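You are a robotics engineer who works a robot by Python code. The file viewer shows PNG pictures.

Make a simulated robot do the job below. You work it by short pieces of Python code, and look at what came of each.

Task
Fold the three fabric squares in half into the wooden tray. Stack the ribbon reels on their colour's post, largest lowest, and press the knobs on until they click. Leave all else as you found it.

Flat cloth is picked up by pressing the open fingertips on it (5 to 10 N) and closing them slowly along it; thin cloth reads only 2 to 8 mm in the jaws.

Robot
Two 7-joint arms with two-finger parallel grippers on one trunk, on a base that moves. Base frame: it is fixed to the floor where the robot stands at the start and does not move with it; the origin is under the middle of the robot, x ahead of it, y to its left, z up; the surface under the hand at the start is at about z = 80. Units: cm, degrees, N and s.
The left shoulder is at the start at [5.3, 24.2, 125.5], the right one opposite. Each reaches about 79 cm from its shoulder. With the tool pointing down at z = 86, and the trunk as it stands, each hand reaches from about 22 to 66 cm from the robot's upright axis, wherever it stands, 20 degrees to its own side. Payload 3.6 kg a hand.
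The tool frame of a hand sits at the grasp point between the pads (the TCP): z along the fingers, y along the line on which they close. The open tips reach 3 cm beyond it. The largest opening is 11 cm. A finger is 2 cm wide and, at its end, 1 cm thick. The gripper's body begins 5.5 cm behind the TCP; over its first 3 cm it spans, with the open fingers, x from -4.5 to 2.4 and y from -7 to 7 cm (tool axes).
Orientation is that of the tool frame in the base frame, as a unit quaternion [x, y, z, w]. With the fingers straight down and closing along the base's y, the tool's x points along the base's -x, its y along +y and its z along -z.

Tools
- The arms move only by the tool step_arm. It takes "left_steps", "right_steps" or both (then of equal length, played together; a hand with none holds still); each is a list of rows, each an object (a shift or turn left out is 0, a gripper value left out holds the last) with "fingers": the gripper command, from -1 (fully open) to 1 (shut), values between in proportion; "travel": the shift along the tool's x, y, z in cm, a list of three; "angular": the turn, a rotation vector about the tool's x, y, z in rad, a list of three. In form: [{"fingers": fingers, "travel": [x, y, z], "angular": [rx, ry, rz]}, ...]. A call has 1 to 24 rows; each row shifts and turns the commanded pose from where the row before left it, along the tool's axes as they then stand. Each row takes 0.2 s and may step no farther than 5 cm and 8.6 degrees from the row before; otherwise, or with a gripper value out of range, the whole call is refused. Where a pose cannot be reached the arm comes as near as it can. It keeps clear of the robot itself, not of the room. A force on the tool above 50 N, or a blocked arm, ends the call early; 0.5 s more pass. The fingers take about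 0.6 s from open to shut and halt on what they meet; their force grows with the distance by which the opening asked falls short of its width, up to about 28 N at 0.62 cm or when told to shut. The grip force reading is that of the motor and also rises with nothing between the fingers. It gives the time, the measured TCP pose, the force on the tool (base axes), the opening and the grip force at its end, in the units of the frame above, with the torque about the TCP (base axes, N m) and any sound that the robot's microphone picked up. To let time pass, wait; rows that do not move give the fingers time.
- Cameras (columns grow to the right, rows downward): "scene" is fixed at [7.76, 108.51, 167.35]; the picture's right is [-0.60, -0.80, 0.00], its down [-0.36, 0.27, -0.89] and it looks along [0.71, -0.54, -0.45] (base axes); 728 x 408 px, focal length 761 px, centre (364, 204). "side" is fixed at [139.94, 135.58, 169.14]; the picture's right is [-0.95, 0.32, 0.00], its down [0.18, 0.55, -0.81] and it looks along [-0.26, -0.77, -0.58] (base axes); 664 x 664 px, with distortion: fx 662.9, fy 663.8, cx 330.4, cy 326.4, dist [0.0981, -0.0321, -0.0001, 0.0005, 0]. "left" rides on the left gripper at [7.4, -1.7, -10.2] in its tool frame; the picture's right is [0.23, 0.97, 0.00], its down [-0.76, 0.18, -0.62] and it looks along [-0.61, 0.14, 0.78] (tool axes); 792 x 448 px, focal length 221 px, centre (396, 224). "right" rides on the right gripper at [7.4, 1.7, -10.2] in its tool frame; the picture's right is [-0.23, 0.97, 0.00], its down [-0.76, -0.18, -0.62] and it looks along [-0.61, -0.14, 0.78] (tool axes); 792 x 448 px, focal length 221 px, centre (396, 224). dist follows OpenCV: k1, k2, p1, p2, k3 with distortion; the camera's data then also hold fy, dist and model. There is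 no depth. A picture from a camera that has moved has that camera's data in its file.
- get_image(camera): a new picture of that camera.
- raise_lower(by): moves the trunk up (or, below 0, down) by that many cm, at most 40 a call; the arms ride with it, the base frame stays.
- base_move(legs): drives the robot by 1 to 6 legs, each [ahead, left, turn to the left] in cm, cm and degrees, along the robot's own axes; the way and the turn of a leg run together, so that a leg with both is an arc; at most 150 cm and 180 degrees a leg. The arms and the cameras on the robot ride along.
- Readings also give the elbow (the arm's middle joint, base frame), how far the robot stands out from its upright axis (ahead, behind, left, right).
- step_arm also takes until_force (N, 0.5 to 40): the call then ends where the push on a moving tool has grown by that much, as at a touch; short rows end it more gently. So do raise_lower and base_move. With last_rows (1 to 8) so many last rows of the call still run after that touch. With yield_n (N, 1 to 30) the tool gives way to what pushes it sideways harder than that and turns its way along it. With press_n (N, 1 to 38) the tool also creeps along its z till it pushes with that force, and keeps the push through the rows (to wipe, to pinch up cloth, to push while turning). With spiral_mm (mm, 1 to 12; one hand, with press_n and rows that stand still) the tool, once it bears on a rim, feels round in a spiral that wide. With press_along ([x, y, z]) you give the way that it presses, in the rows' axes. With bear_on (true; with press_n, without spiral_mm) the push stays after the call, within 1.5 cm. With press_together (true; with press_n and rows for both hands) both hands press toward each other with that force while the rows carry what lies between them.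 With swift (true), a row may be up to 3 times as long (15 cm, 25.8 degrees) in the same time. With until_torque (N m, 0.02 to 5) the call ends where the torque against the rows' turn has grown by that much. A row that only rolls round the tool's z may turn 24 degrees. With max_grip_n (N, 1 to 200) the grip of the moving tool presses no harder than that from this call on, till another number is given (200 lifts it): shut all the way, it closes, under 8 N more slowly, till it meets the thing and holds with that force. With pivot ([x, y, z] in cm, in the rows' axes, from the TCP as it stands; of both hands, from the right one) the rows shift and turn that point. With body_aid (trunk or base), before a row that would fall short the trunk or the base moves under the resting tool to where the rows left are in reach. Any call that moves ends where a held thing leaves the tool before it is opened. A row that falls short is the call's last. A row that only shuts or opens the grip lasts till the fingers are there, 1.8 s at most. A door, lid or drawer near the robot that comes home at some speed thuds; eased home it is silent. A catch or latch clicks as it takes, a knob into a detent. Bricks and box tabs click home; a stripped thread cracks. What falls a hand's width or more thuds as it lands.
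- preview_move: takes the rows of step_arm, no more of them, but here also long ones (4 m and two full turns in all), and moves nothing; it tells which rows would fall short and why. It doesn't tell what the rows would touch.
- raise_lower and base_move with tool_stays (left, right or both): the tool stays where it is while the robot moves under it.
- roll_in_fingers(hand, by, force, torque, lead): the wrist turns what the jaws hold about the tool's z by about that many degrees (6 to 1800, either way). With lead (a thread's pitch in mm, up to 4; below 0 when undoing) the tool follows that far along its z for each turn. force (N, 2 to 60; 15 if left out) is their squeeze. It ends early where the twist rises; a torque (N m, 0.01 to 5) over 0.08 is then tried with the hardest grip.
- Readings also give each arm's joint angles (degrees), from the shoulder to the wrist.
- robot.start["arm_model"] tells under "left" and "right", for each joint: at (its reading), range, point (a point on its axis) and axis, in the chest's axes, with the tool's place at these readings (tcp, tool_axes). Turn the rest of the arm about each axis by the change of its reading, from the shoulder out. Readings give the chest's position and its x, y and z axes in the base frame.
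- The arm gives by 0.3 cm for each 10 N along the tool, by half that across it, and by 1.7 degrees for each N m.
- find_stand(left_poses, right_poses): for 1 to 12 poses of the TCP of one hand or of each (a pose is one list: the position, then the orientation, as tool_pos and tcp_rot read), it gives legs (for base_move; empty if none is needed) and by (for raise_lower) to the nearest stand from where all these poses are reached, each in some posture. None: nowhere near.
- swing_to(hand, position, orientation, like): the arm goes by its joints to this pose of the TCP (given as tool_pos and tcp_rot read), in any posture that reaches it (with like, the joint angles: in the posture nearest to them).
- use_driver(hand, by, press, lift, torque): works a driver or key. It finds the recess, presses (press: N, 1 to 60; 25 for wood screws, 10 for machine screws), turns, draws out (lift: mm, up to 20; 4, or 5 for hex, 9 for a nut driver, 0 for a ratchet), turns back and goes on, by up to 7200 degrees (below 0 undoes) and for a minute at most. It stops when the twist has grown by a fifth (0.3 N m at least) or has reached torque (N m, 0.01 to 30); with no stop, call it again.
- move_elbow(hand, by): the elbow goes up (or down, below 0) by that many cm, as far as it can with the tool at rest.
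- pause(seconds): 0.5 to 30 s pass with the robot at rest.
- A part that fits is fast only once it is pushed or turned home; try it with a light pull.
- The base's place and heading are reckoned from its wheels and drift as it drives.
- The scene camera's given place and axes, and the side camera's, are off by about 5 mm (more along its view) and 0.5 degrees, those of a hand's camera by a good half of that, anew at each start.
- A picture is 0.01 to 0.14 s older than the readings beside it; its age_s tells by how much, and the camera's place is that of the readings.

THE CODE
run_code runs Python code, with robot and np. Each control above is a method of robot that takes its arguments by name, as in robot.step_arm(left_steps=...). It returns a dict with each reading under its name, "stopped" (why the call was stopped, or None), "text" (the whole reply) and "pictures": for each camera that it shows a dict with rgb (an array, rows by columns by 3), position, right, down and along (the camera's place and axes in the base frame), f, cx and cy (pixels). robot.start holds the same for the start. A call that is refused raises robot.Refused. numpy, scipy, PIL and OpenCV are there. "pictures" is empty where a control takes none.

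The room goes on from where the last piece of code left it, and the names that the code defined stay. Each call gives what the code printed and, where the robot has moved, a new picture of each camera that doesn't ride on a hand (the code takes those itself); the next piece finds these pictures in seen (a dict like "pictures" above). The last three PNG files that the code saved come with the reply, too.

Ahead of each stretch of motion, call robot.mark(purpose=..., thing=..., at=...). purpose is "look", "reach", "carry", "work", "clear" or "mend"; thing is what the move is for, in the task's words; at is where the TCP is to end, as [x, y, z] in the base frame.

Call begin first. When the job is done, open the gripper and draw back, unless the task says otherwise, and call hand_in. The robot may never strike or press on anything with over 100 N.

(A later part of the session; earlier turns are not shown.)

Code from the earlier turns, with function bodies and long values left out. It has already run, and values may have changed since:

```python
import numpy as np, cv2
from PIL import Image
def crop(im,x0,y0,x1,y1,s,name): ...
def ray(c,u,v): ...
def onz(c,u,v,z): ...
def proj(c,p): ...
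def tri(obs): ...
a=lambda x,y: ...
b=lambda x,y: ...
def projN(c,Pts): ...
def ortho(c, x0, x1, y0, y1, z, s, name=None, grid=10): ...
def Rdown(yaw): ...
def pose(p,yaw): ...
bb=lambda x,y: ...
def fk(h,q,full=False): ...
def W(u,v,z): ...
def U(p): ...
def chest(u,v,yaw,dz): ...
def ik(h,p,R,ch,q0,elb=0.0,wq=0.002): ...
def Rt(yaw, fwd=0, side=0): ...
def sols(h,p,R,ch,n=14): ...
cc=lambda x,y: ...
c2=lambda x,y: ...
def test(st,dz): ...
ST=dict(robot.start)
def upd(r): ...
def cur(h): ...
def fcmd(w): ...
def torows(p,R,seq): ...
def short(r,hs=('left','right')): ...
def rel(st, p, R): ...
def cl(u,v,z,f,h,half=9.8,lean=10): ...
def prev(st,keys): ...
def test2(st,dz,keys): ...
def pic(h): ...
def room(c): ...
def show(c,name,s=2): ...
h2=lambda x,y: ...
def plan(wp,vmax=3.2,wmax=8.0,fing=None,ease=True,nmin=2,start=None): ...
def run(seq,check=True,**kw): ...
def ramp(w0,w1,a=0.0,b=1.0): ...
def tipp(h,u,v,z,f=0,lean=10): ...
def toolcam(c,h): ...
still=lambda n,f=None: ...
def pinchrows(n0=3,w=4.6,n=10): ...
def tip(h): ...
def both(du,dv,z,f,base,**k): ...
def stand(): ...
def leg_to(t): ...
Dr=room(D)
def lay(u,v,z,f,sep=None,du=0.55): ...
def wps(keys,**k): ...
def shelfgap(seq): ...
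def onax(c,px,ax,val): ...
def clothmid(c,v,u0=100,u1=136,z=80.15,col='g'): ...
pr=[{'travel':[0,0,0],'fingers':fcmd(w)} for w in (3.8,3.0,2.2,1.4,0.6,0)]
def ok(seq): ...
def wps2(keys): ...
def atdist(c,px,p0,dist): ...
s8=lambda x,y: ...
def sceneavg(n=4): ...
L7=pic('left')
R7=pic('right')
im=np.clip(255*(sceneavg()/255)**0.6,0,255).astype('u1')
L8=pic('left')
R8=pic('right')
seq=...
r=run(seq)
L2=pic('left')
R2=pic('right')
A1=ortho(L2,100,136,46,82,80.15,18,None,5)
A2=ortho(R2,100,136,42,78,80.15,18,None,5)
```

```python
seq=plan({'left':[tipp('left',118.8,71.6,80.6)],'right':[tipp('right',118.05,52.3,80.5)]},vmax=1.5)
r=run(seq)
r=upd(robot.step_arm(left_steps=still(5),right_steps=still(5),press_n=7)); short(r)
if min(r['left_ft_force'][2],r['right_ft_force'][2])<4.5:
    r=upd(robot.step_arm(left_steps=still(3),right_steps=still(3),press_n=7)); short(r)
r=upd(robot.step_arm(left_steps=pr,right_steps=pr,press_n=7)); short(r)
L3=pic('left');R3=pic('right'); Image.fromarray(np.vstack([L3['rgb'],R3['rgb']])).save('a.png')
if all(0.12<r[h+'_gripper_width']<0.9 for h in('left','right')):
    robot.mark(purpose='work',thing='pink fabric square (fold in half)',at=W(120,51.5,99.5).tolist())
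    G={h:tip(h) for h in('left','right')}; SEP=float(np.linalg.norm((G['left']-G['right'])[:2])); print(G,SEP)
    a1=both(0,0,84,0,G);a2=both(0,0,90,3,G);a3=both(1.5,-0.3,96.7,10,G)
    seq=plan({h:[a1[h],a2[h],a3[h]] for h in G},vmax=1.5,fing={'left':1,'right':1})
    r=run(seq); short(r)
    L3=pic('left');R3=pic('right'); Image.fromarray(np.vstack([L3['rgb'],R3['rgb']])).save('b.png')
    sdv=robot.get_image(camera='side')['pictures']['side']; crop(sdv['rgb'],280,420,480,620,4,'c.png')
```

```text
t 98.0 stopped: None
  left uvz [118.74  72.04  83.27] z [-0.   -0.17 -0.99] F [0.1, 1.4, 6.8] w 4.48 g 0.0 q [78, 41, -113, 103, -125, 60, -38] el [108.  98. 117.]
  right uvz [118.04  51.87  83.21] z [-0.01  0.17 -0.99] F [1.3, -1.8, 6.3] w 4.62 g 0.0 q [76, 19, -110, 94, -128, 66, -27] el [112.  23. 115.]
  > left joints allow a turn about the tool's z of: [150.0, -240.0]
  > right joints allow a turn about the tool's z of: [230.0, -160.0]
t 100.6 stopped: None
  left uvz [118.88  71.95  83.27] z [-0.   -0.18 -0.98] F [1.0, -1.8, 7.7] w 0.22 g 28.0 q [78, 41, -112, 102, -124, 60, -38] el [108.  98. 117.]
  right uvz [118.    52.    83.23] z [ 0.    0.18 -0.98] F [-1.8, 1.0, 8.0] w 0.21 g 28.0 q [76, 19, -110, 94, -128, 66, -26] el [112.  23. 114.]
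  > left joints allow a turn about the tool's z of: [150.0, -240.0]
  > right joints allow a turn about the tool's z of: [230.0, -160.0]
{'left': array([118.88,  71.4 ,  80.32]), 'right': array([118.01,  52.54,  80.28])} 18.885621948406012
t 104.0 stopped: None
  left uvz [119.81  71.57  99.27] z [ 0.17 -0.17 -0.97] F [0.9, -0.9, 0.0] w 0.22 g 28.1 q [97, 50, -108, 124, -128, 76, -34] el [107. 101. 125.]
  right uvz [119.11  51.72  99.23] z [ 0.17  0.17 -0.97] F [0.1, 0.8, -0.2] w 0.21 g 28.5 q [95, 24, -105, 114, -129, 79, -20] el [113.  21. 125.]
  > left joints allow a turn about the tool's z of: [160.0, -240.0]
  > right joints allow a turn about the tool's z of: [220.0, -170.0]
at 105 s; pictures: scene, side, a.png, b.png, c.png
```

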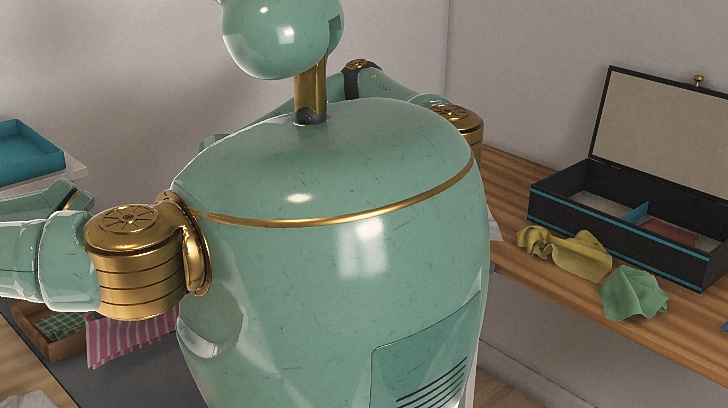

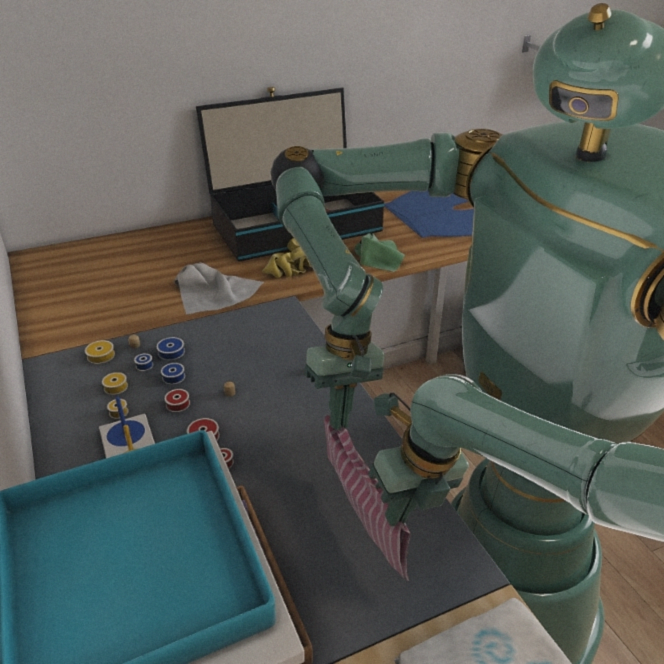

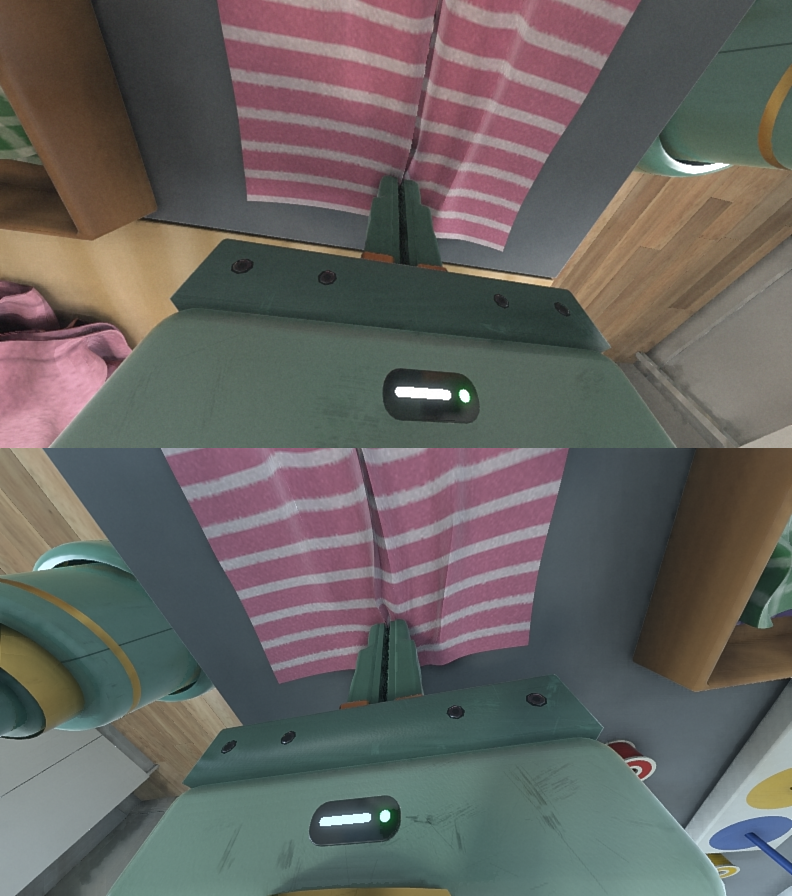

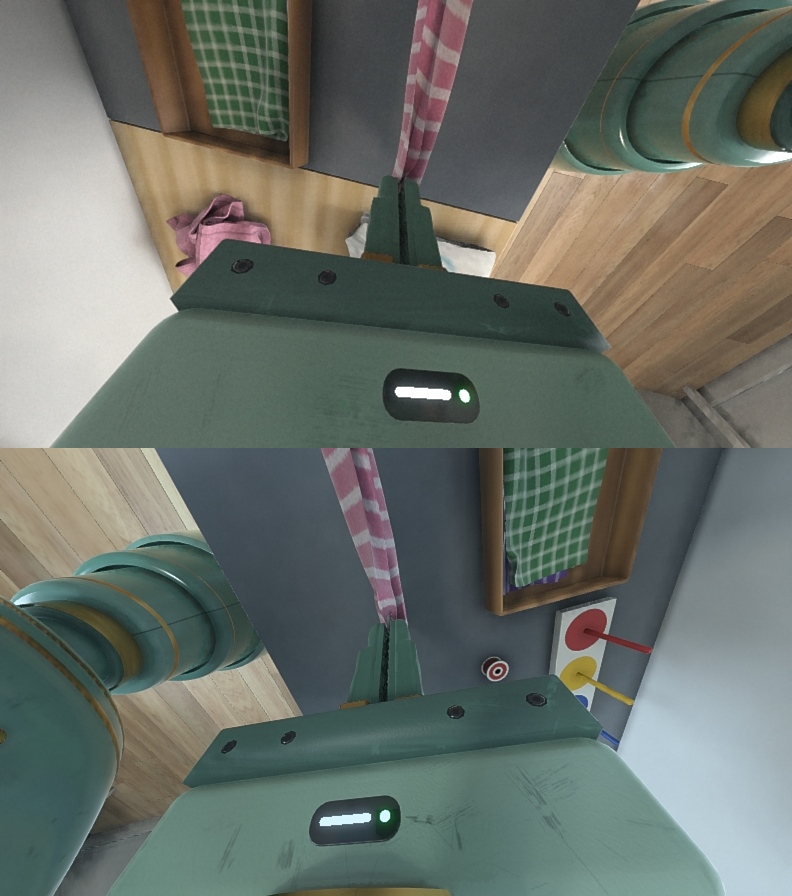

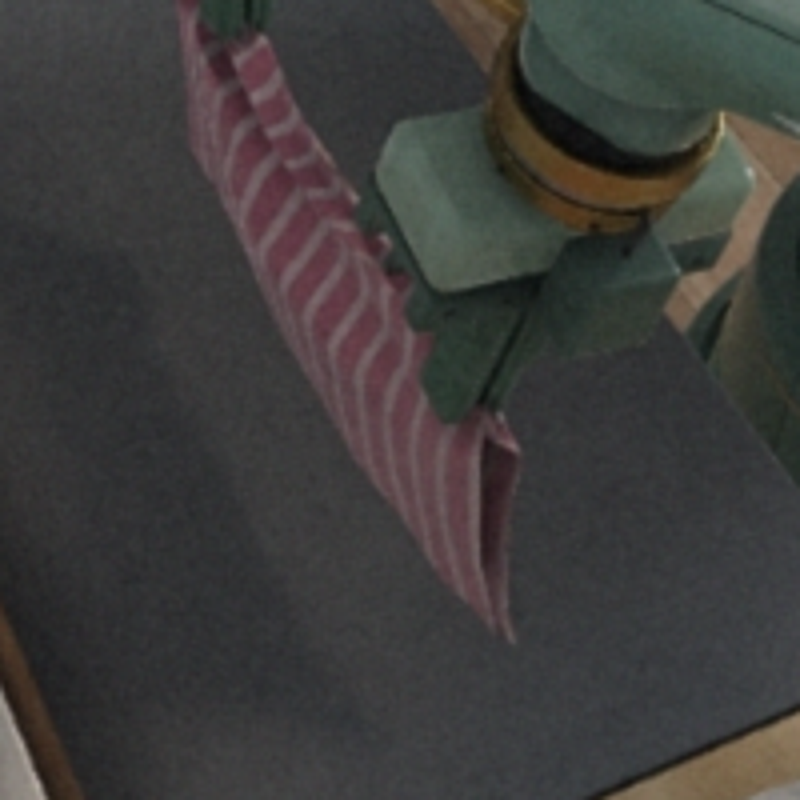

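```python
SEP=18.7
robot.mark(purpose='carry',thing='pink fabric square',at=W(*lay(138.8,61.5,83.8,18)['right'][0]).tolist())
for f1,f2,z2 in [(46.5,53.5,93.4),(46,53,93.3),(45,52,93.1)]:
    seq=plan(wps2([(128,61.6,97.2,21,.6),(135,61.5,97.0,31,.6),(140,61.5,95.9,39,.55),(144,61.5,94.5,f1,.4),(151.0,61.5,z2,f2,-0.5)]),vmax=2.2); g,t=ok(seq); print(f1,f2,g,shelfgap(seq)[-7:],t[:150])
    if g: break
if g:
    r=run(seq,check=False); short(r)
    L6=pic('left');R6=pic('right'); Image.fromarray(np.vstack([L6['rgb'],R6['rgb']])).save('a.png')
    seq=plan(wps2([(150.9,61.5,91.0,52,-0.5),(149.2,61.5,89.6,48,-0.3),(146.7,61.5,89.0,44,0),(144.0,61.5,88.1,39,0.3),(141.4,61.5,85.7,30,0.5)]),vmax=0.95)
    r=run(seq); short(r)
    L7=pic('left');R7=pic('right'); Image.fromarray(np.vstack([L7['rgb'],R7['rgb']])).resize((1188,1344),Image.BICUBIC).save('b.png')
    im=np.clip(255*(sceneavg()/255)**0.6,0,255).astype('u1'); crop(im,20,300,90,350,14,'c.png')
```

```text
46.5 53.5 True [4.1 3.8 3.2 2.7 2.6 2.9 2.3] every row is in reach
t 108.2 stopped: None
  left uvz [148.57  71.35  95.15] z [ 0.79 -0.18 -0.58] F [0.4, -1.0, 0.3] w 0.22 g 27.7 q [79, 28, -100, 68, -161, 36, -22] el [112.  91. 117.]
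  right uvz [149.11  51.65  95.15] z [ 0.79  0.17 -0.59] F [0.0, 0.4, -0.1] w 0.21 g 27.8 q [80, 6, -104, 52, -159, 40, -19] el [114.  30. 117.]
  > left joints allow a turn about the tool's z of: [180.0, -220.0]
  > right joints allow a turn about the tool's z of: [200.0, -190.0]
t 112.3 stopped: None
  left uvz [139.95  71.33  88.27] z [ 0.49 -0.18 -0.86] F [0.7, -0.8, 0.5] w 0.22 g 27.9 q [81, 30, -107, 75, -132, 44, -39] el [112.  92. 118.]
  right uvz [139.37  51.62  88.12] z [ 0.49  0.18 -0.85] F [-0.1, 0.5, -0.2] w 0.21 g 27.7 q [80, 10, -108, 65, -137, 50, -31] el [113.  28. 117.]
  > left joints allow a turn about the tool's z of: [160.0, -240.0]
  > right joints allow a turn about the tool's z of: [230.0, -160.0]
at 112 s; pictures: scene, side, a.png, b.png, c.png
```

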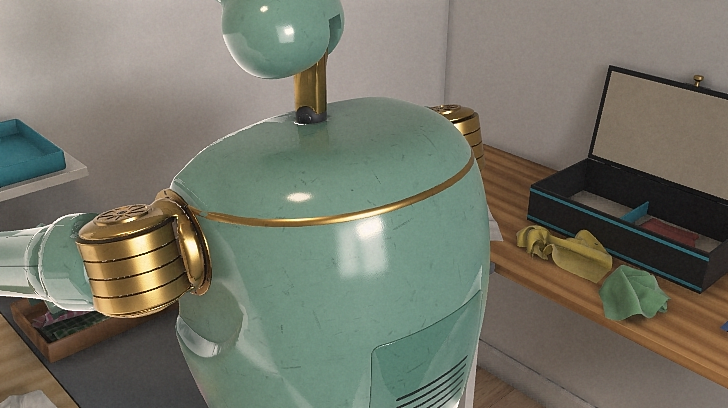

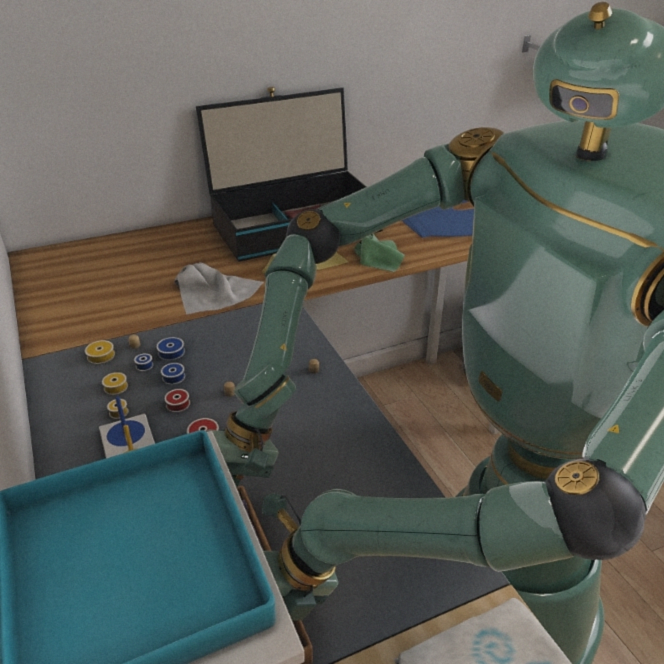

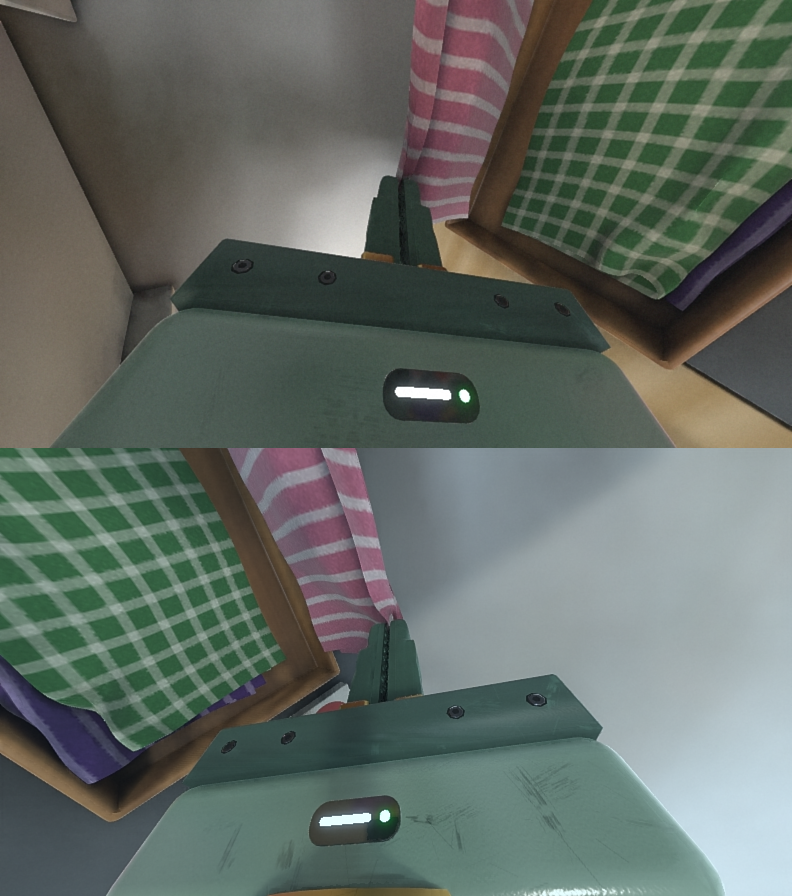

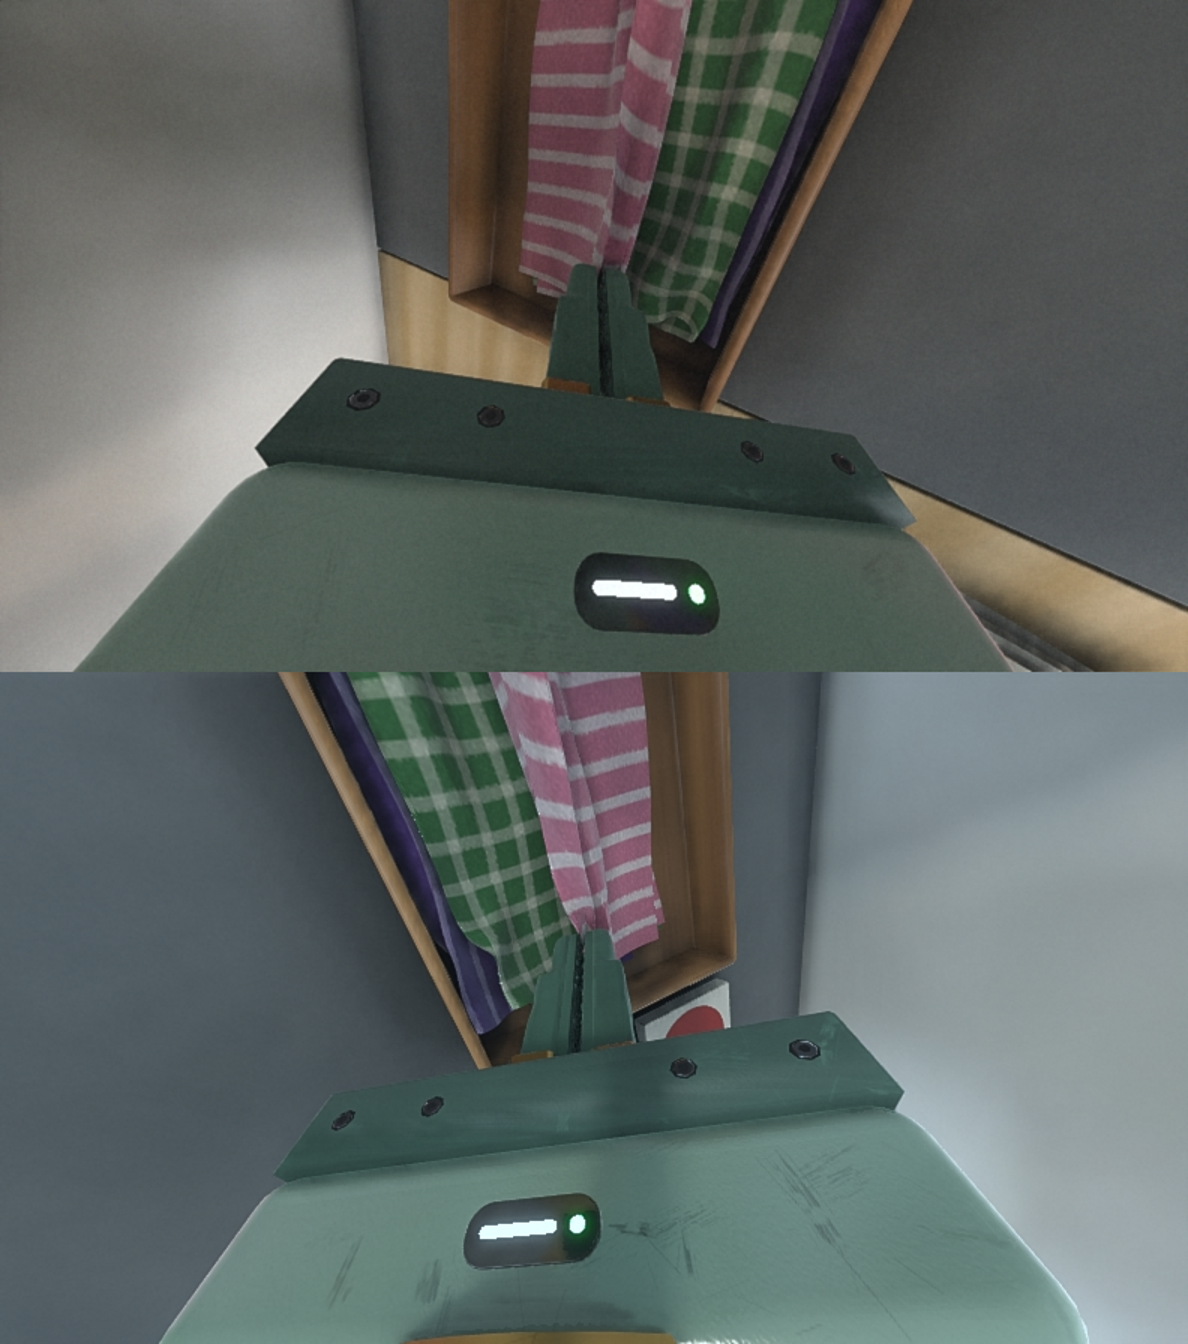

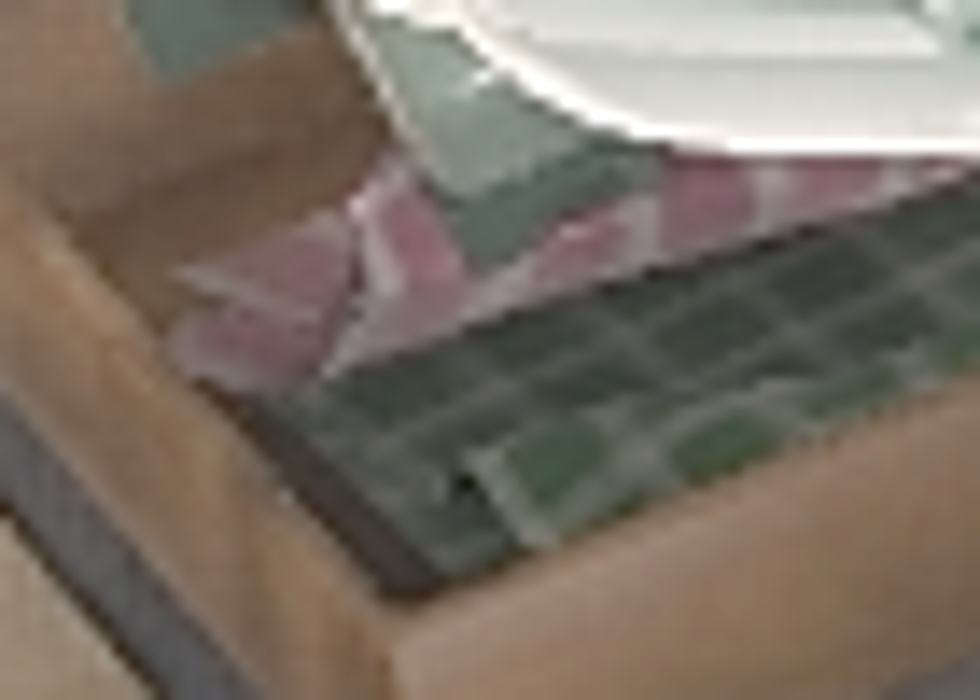

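```python
seq=plan(wps2([(140.1,61.5,84.3,24,0.5),(139.2,61.5,83.6,19,0.5)]),vmax=0.8,wmax=3.5)
r=run(seq); short(r)
robot.mark(purpose='clear',thing='pink fabric square',at=W(135,51.4,92).tolist())
r=upd(robot.step_arm(left_steps=still(1,fcmd(1.5)),right_steps=still(1,fcmd(1.5))))
seq=plan(wps2([(138.8,61.5,86.3,16,.5),(135.5,61.5,89.5,12,.5)]),vmax=1.5,fing={h:ramp(1.5,3.0,.5,1) for h in('left','right')})
r=run(seq); short(r)
L8=pic('left');R8=pic('right'); show(L8,'a.png');show(R8,'b.png')
A1=ortho(L8,128,158,44,80,81.8,20,None,5);A2=ortho(R8,128,158,44,80,81.8,20,None,5)
Image.fromarray(np.hstack([A1,A2])).save('c.png')
```

```text
t 113.9 stopped: None
  left uvz [138.21  71.39  86.4 ] z [ 0.32 -0.17 -0.93] F [0.7, -1.3, 0.3] w 0.22 g 28.1 q [82, 27, -110, 69, -116, 49, -52] el [112.  91. 118.]
  right uvz [137.76  51.69  86.26] z [ 0.32  0.18 -0.93] F [0.1, 0.8, -0.1] w 0.21 g 28.5 q [78, 8, -106, 58, -121, 55, -47] el [113.  29. 116.]
  > left joints allow a turn about the tool's z of: [120.0, -250.0]
  > right joints allow a turn about the tool's z of: [240.0, -130.0]
t 116.1 stopped: None
  left uvz [134.79  71.42  92.36] z [ 0.21 -0.17 -0.96] F [0.6, -0.3, 0.1] w 3.01 g 0.0 q [90, 32, -110, 82, -111, 60, -54] el [112.  93. 122.]
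  right uvz [134.34  51.53  92.3 ] z [ 0.2   0.18 -0.96] F [-0.1, 0.1, 0.0] w 3.0 g 0.0 q [87, 13, -106, 72, -116, 66, -47] el [114.  26. 120.]
  > left joints allow a turn about the tool's z of: [120.0, -250.0]
  > right joints allow a turn about the tool's z of: [240.0, -130.0]
at 116 s; pictures: scene, side, a.png, b.png, c.png
```

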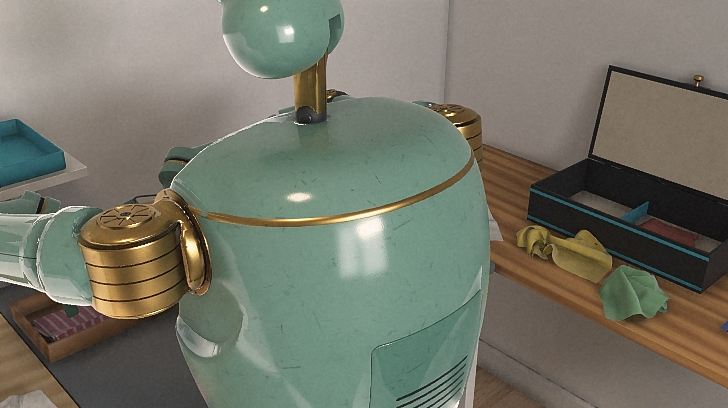

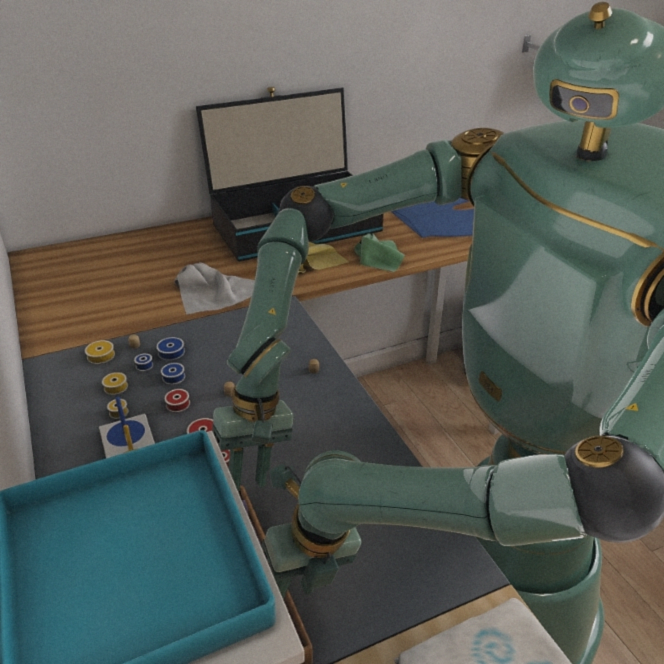

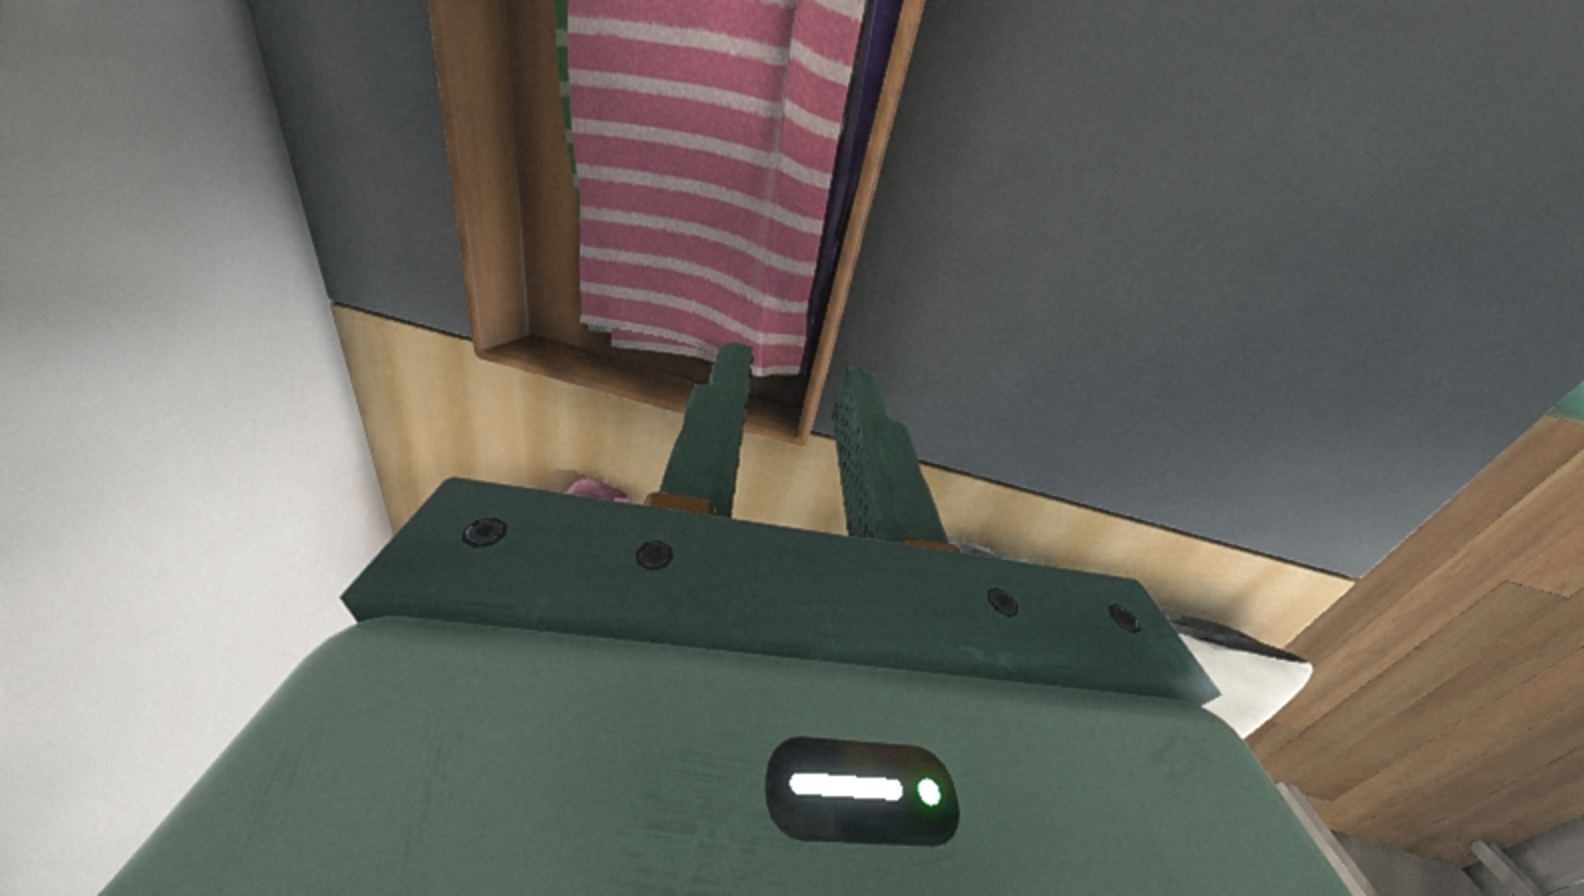

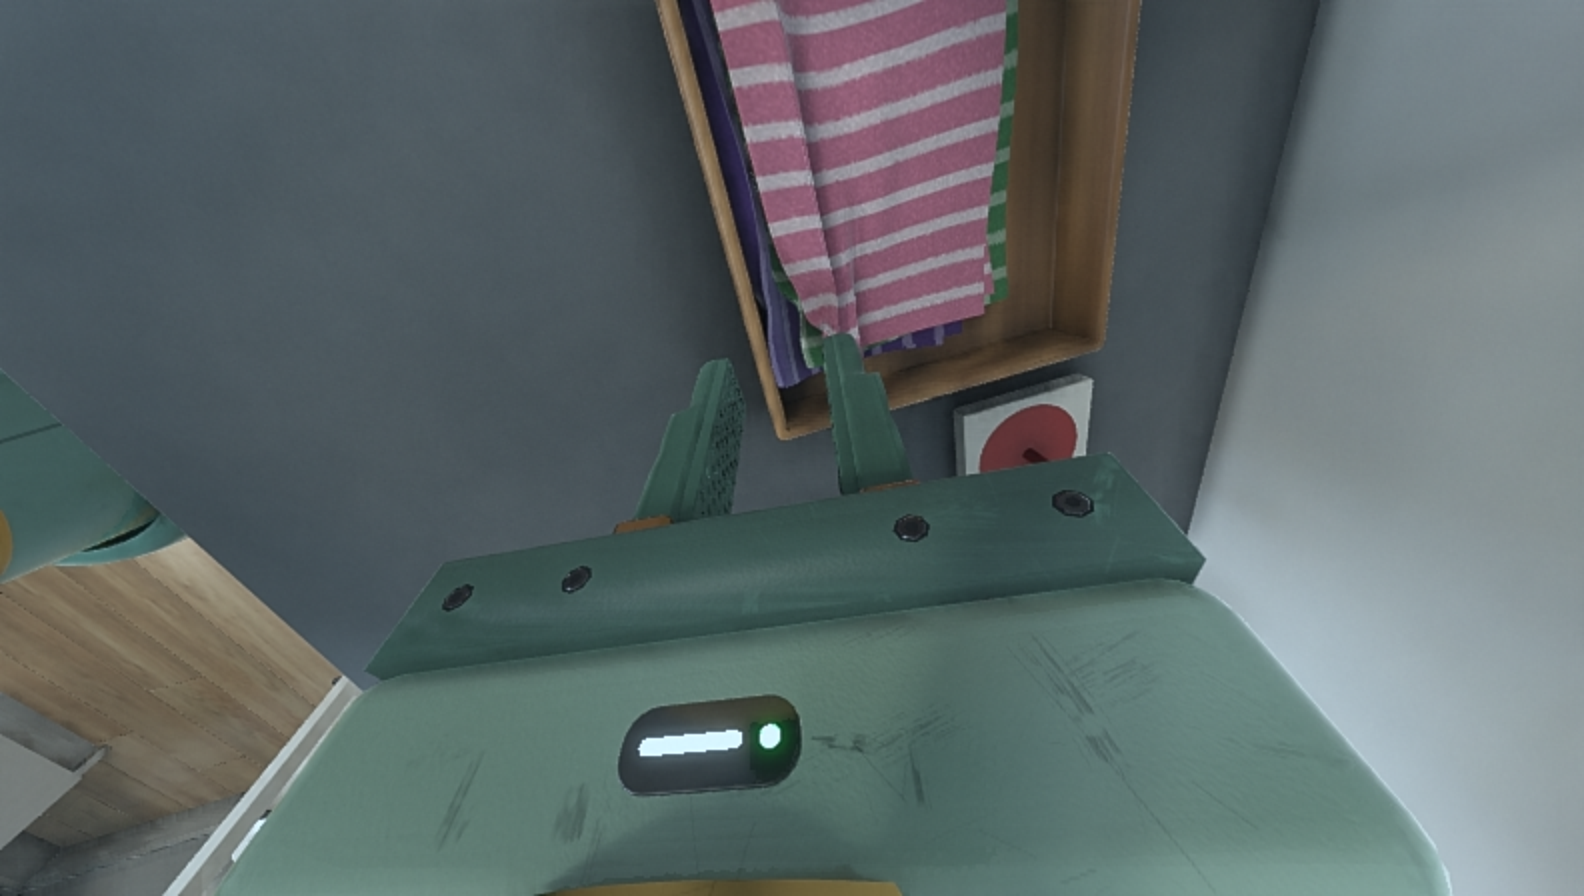

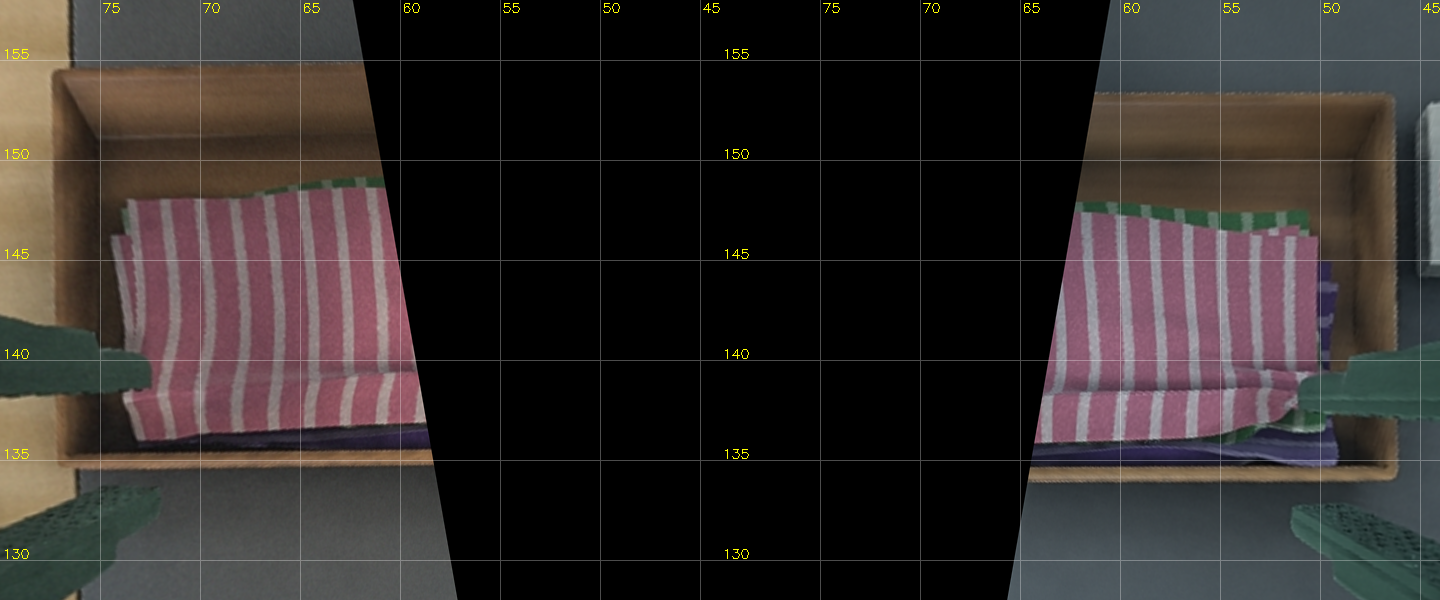

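```python
crop(L8['rgb'],260,0,480,220,5,'a.png');crop(R8['rgb'],320,0,540,220,5,'b.png')
im=np.clip(255*(sceneavg()/255)**0.7,0,255).astype('u1'); crop(im,10,285,130,365,10,'c.png')
```

```text
at 116 s; pictures: a.png, b.png, c.png
```

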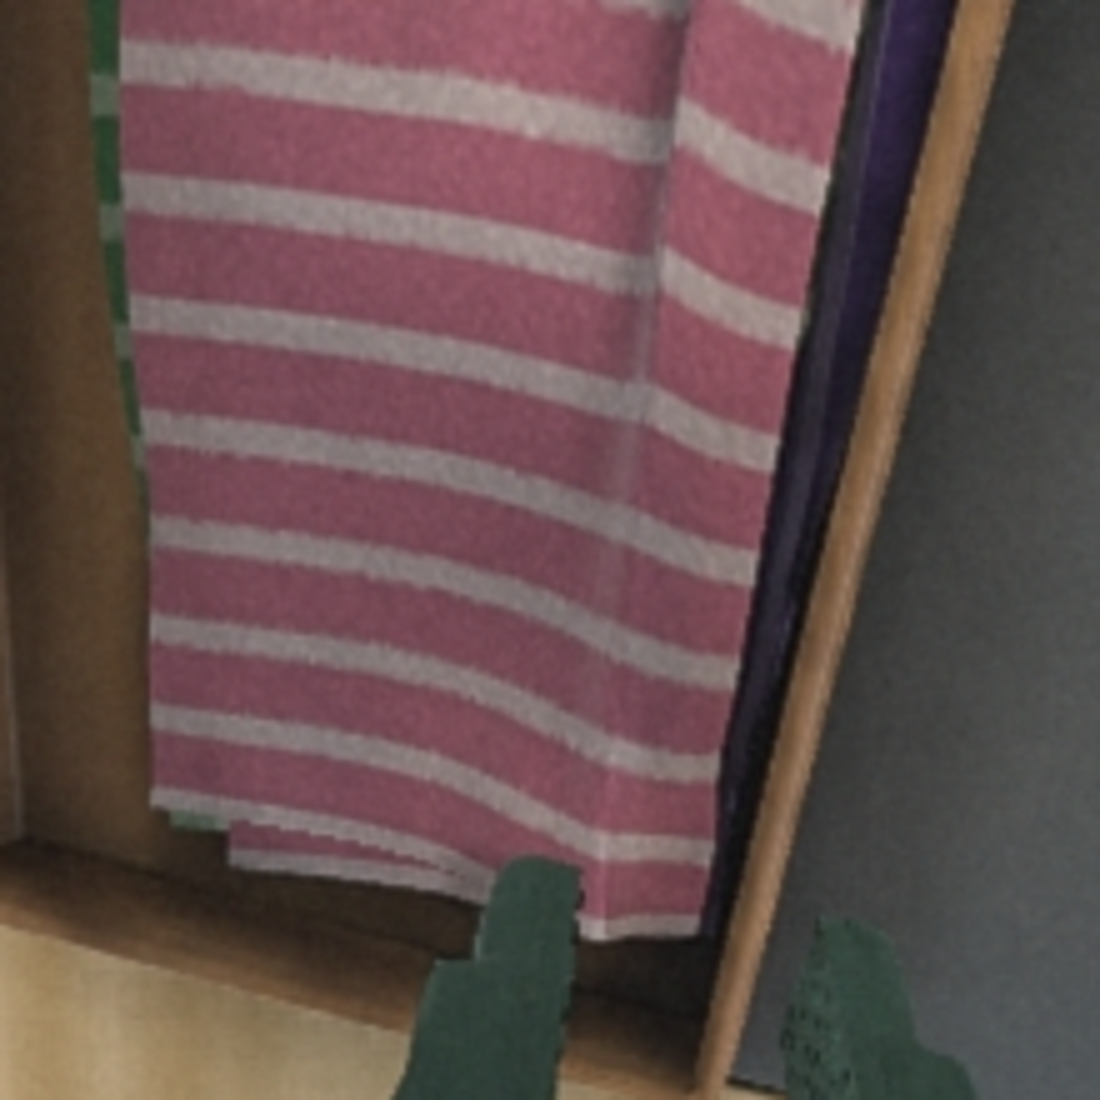

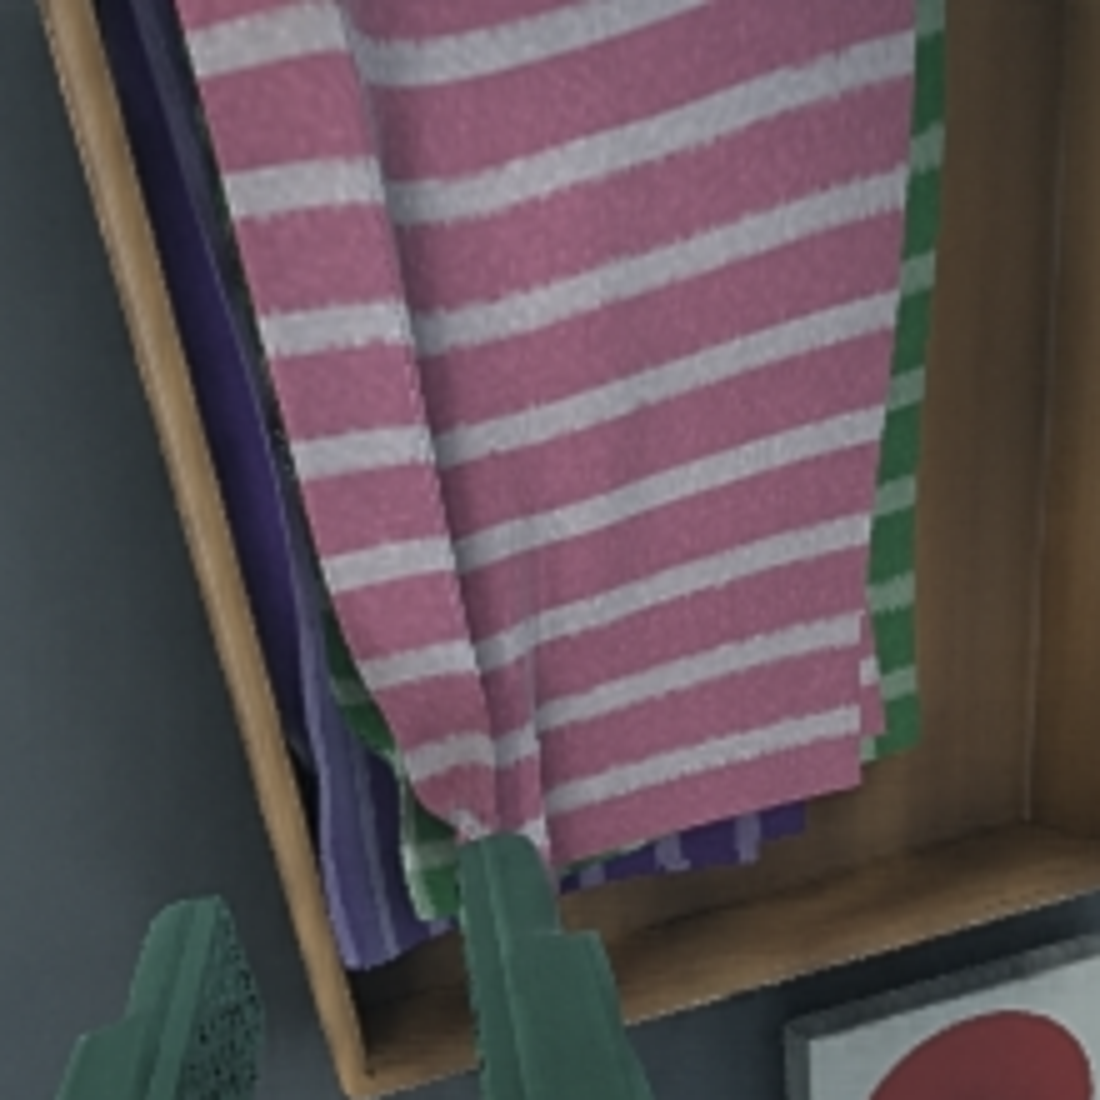

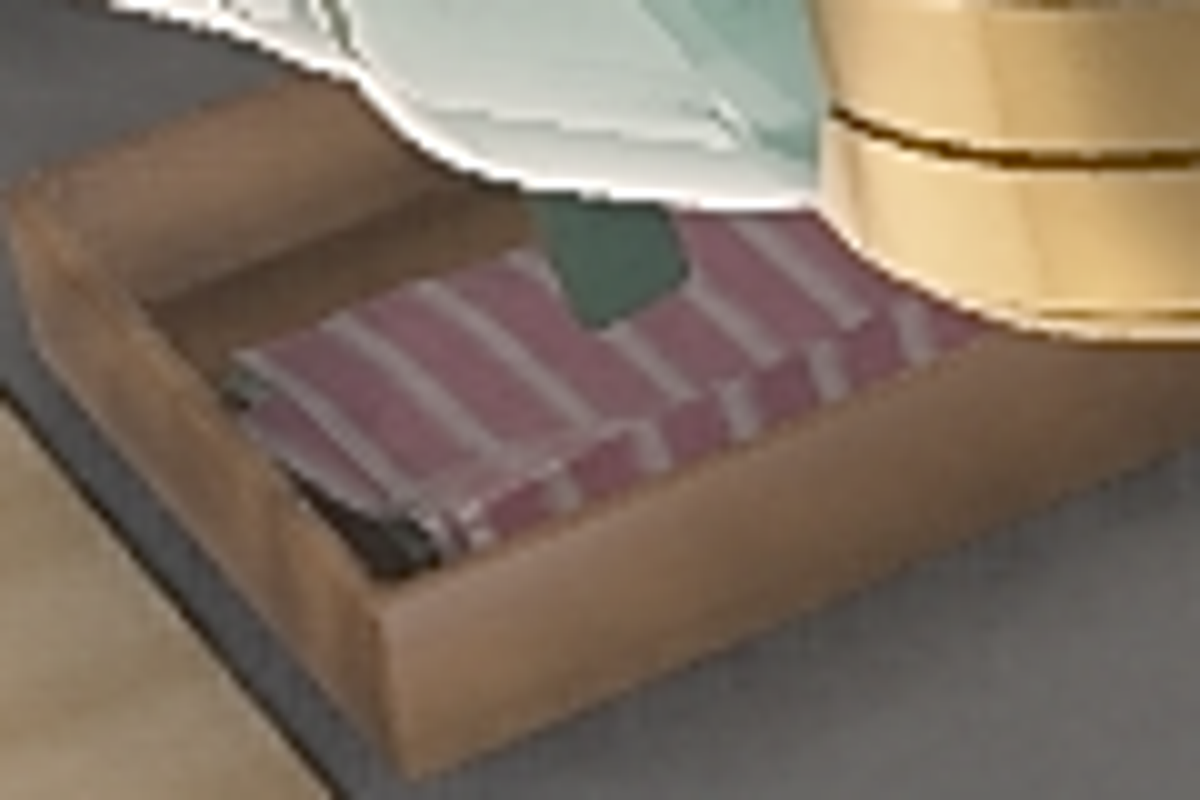

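```python
sdv=robot.get_image(camera='side')['pictures']['side']; crop(sdv['rgb'],420,120,664,600,3,'a.png')
axx=stand()[:2]; print(stand(),ST['chest position'])
for q in [(472,250),(464,320),(465,380),(478,420),(497,440),(503,447),(490,462),(470,478),(452,503)]:
    o,d=ray(Dr,*q); t=(axx-o[:2])@d[:2]/(d[:2]@d[:2]); p=o+t*d; print(q,p,round(np.linalg.norm(p[:2]-axx),1))
T0=dict(rS=(134.6,37.3),rL=(136.2,29.2),rM=(138.6,18.3),yS=(149.4,16),yM=(148.7,8),yL=(149.9,-4),bM=(137.3,9.8),bS=(142.1,3.5),bL=(136,1),pB=(149.3,24.1),pY=(149.3,32.1),pR=(149.3,40.1),k1=(142.5,-4.6),k2=(128.1,19.4),k3=(109.7,19.5))
qr=np.array(ST['right_joint angles'])
for st,dz in [((87,35,30),0),((87,38,35),0),((88,38,40),0),((88,42,45),0),((86,38,35),-8),((85,40,40),-8)]:
    ch=chest(*st,dz); out=[]
    for k,z in [('yL',83.5),('pR',84.8),('pR',95),('pB',84.8),('rS',83.5),('k2',83.5),('k3',83.5),('k3',90)]:
        q,e,pts=ik('right',[*T0[k],z],Rt(-90),ch,qr); out.append('%s:%s%s'%(k,np.round(q).astype(int).tolist(),'' if e<.1 else ' !%.1f'%e))
    print(st,dz); print('   '+'\n   '.join(out))
```

```text
[78.56 55.78 -0.5 ] [76.52, 62.55, 125.8]
(472, 250) [ 92.97  44.8  116.9 ] 18.1
(464, 320) [ 92.66  44.96 103.21] 17.8
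(465, 380) [91.15 45.76 89.82] 16.1
(478, 420) [88.14 47.58 80.25] 12.6
(497, 440) [84.78 49.99 75.82] 8.5
(503, 447) [83.73 50.83 74.29] 7.2
(490, 462) [85.18 49.68 69.59] 9.0
(470, 478) [87.85 47.77 64.16] 12.3
(452, 503) [90.24 46.28 55.96] 15.1
(87, 35, 30) 0
   yL:[67, 74, -105, 56, -86, 60, -101]
   pR:[80, 29, -107, 57, -108, 73, -51]
   pR:[93, 36, -109, 71, -109, 83, -49]
   pB:[81, 54, -111, 76, -109, 67, -55]
   rS:[80, 42, -112, 99, -128, 71, -15]
   k2:[74, 74, -117, 123, -144, 65, -15]
   k3:[82, 57, -145, 141, -162, 68, 21] !5.6
   k3:[84, 59, -145, 142, -162, 69, 20] !7.4
(87, 38, 35) 0
   yL:[61, 81, -106, 52, -73, 57, -110]
   pR:[81, 43, -109, 70, -110, 70, -46]
   pR:[95, 50, -111, 82, -111, 82, -46]
   pB:[81, 66, -112, 82, -109, 64, -55]
   rS:[78, 54, -113, 107, -132, 69, -13]
   k2:[71, 86, -120, 126, -146, 59, -16]
   k3:[-64, 68, 3, 141, -162, 68, -26] !6.4
   k3:[-64, 71, 5, 142, -162, 70, -23] !8.2
(88, 38, 40) 0
   yL:[64, 88, -118, 58, -63, 50, -111]
   pR:[81, 53, -110, 79, -112, 67, -39]
   pR:[95, 59, -111, 90, -113, 81, -42]
   pB:[80, 75, -113, 89, -110, 61, -51]
   rS:[76, 62, -113, 113, -136, 68, -8]
   k2:[70, 92, -124, 129, -151, 55, -9]
   k3:[-64, 64, 1, 139, -162, 68, -25] !7.5
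   k3:[74, 104, -145, 142, -162, 49, -6] !9.3
(88, 42, 45) 0
   yL:[47, 87, -120, 46, -29, 51, -135]
   pR:[81, 67, -112, 88, -113, 64, -38]
   pR:[94, 75, -109, 99, -117, 82, -44]
   pB:[78, 87, -114, 91, -107, 56, -55]
   rS:[74, 75, -115, 119, -139, 64, -7]
   k2:[72, 105, -132, 128, -150, 46, -13]
   k3:[68, 116, -145, 142, -162, 43, -10] !8.1
   k3:[64, 126, -145, 142, -162, 34, -15] !7.5
(86, 38, 35) -8
   yL:[82, 90, -110, 62, -92, 71, -107]
   pR:[91, 48, -110, 77, -110, 79, -48]
   pR:[105, 51, -111, 83, -110, 92, -52]
   pB:[92, 71, -111, 88, -112, 78, -60]
   rS:[90, 60, -113, 115, -127, 79, -18]
   k2:[78, 97, -110, 135, -138, 74, -31]
   k3:[81, 92, -145, 142, -162, 59, -3] !8.8
   k3:[23, 105, -78, 142, -132, 47, -20] !13.4
(85, 40, 40) -8
   yL:[82, 94, -116, 54, -83, 70, -116]
   pR:[92, 59, -111, 82, -111, 78, -49]
   pR:[106, 62, -111, 88, -113, 94, -54]
   pB:[89, 82, -108, 89, -112, 77, -64]
   rS:[88, 71, -112, 119, -129, 78, -21]
   k2:[73, 108, -110, 135, -135, 67, -35]
   k3:[76, 113, -145, 142, -162, 49, -14] !7.9
   k3:[13, 118, -94, 142, -162, 15, 14] !12.2
at 116 s; pictures: a.png
```

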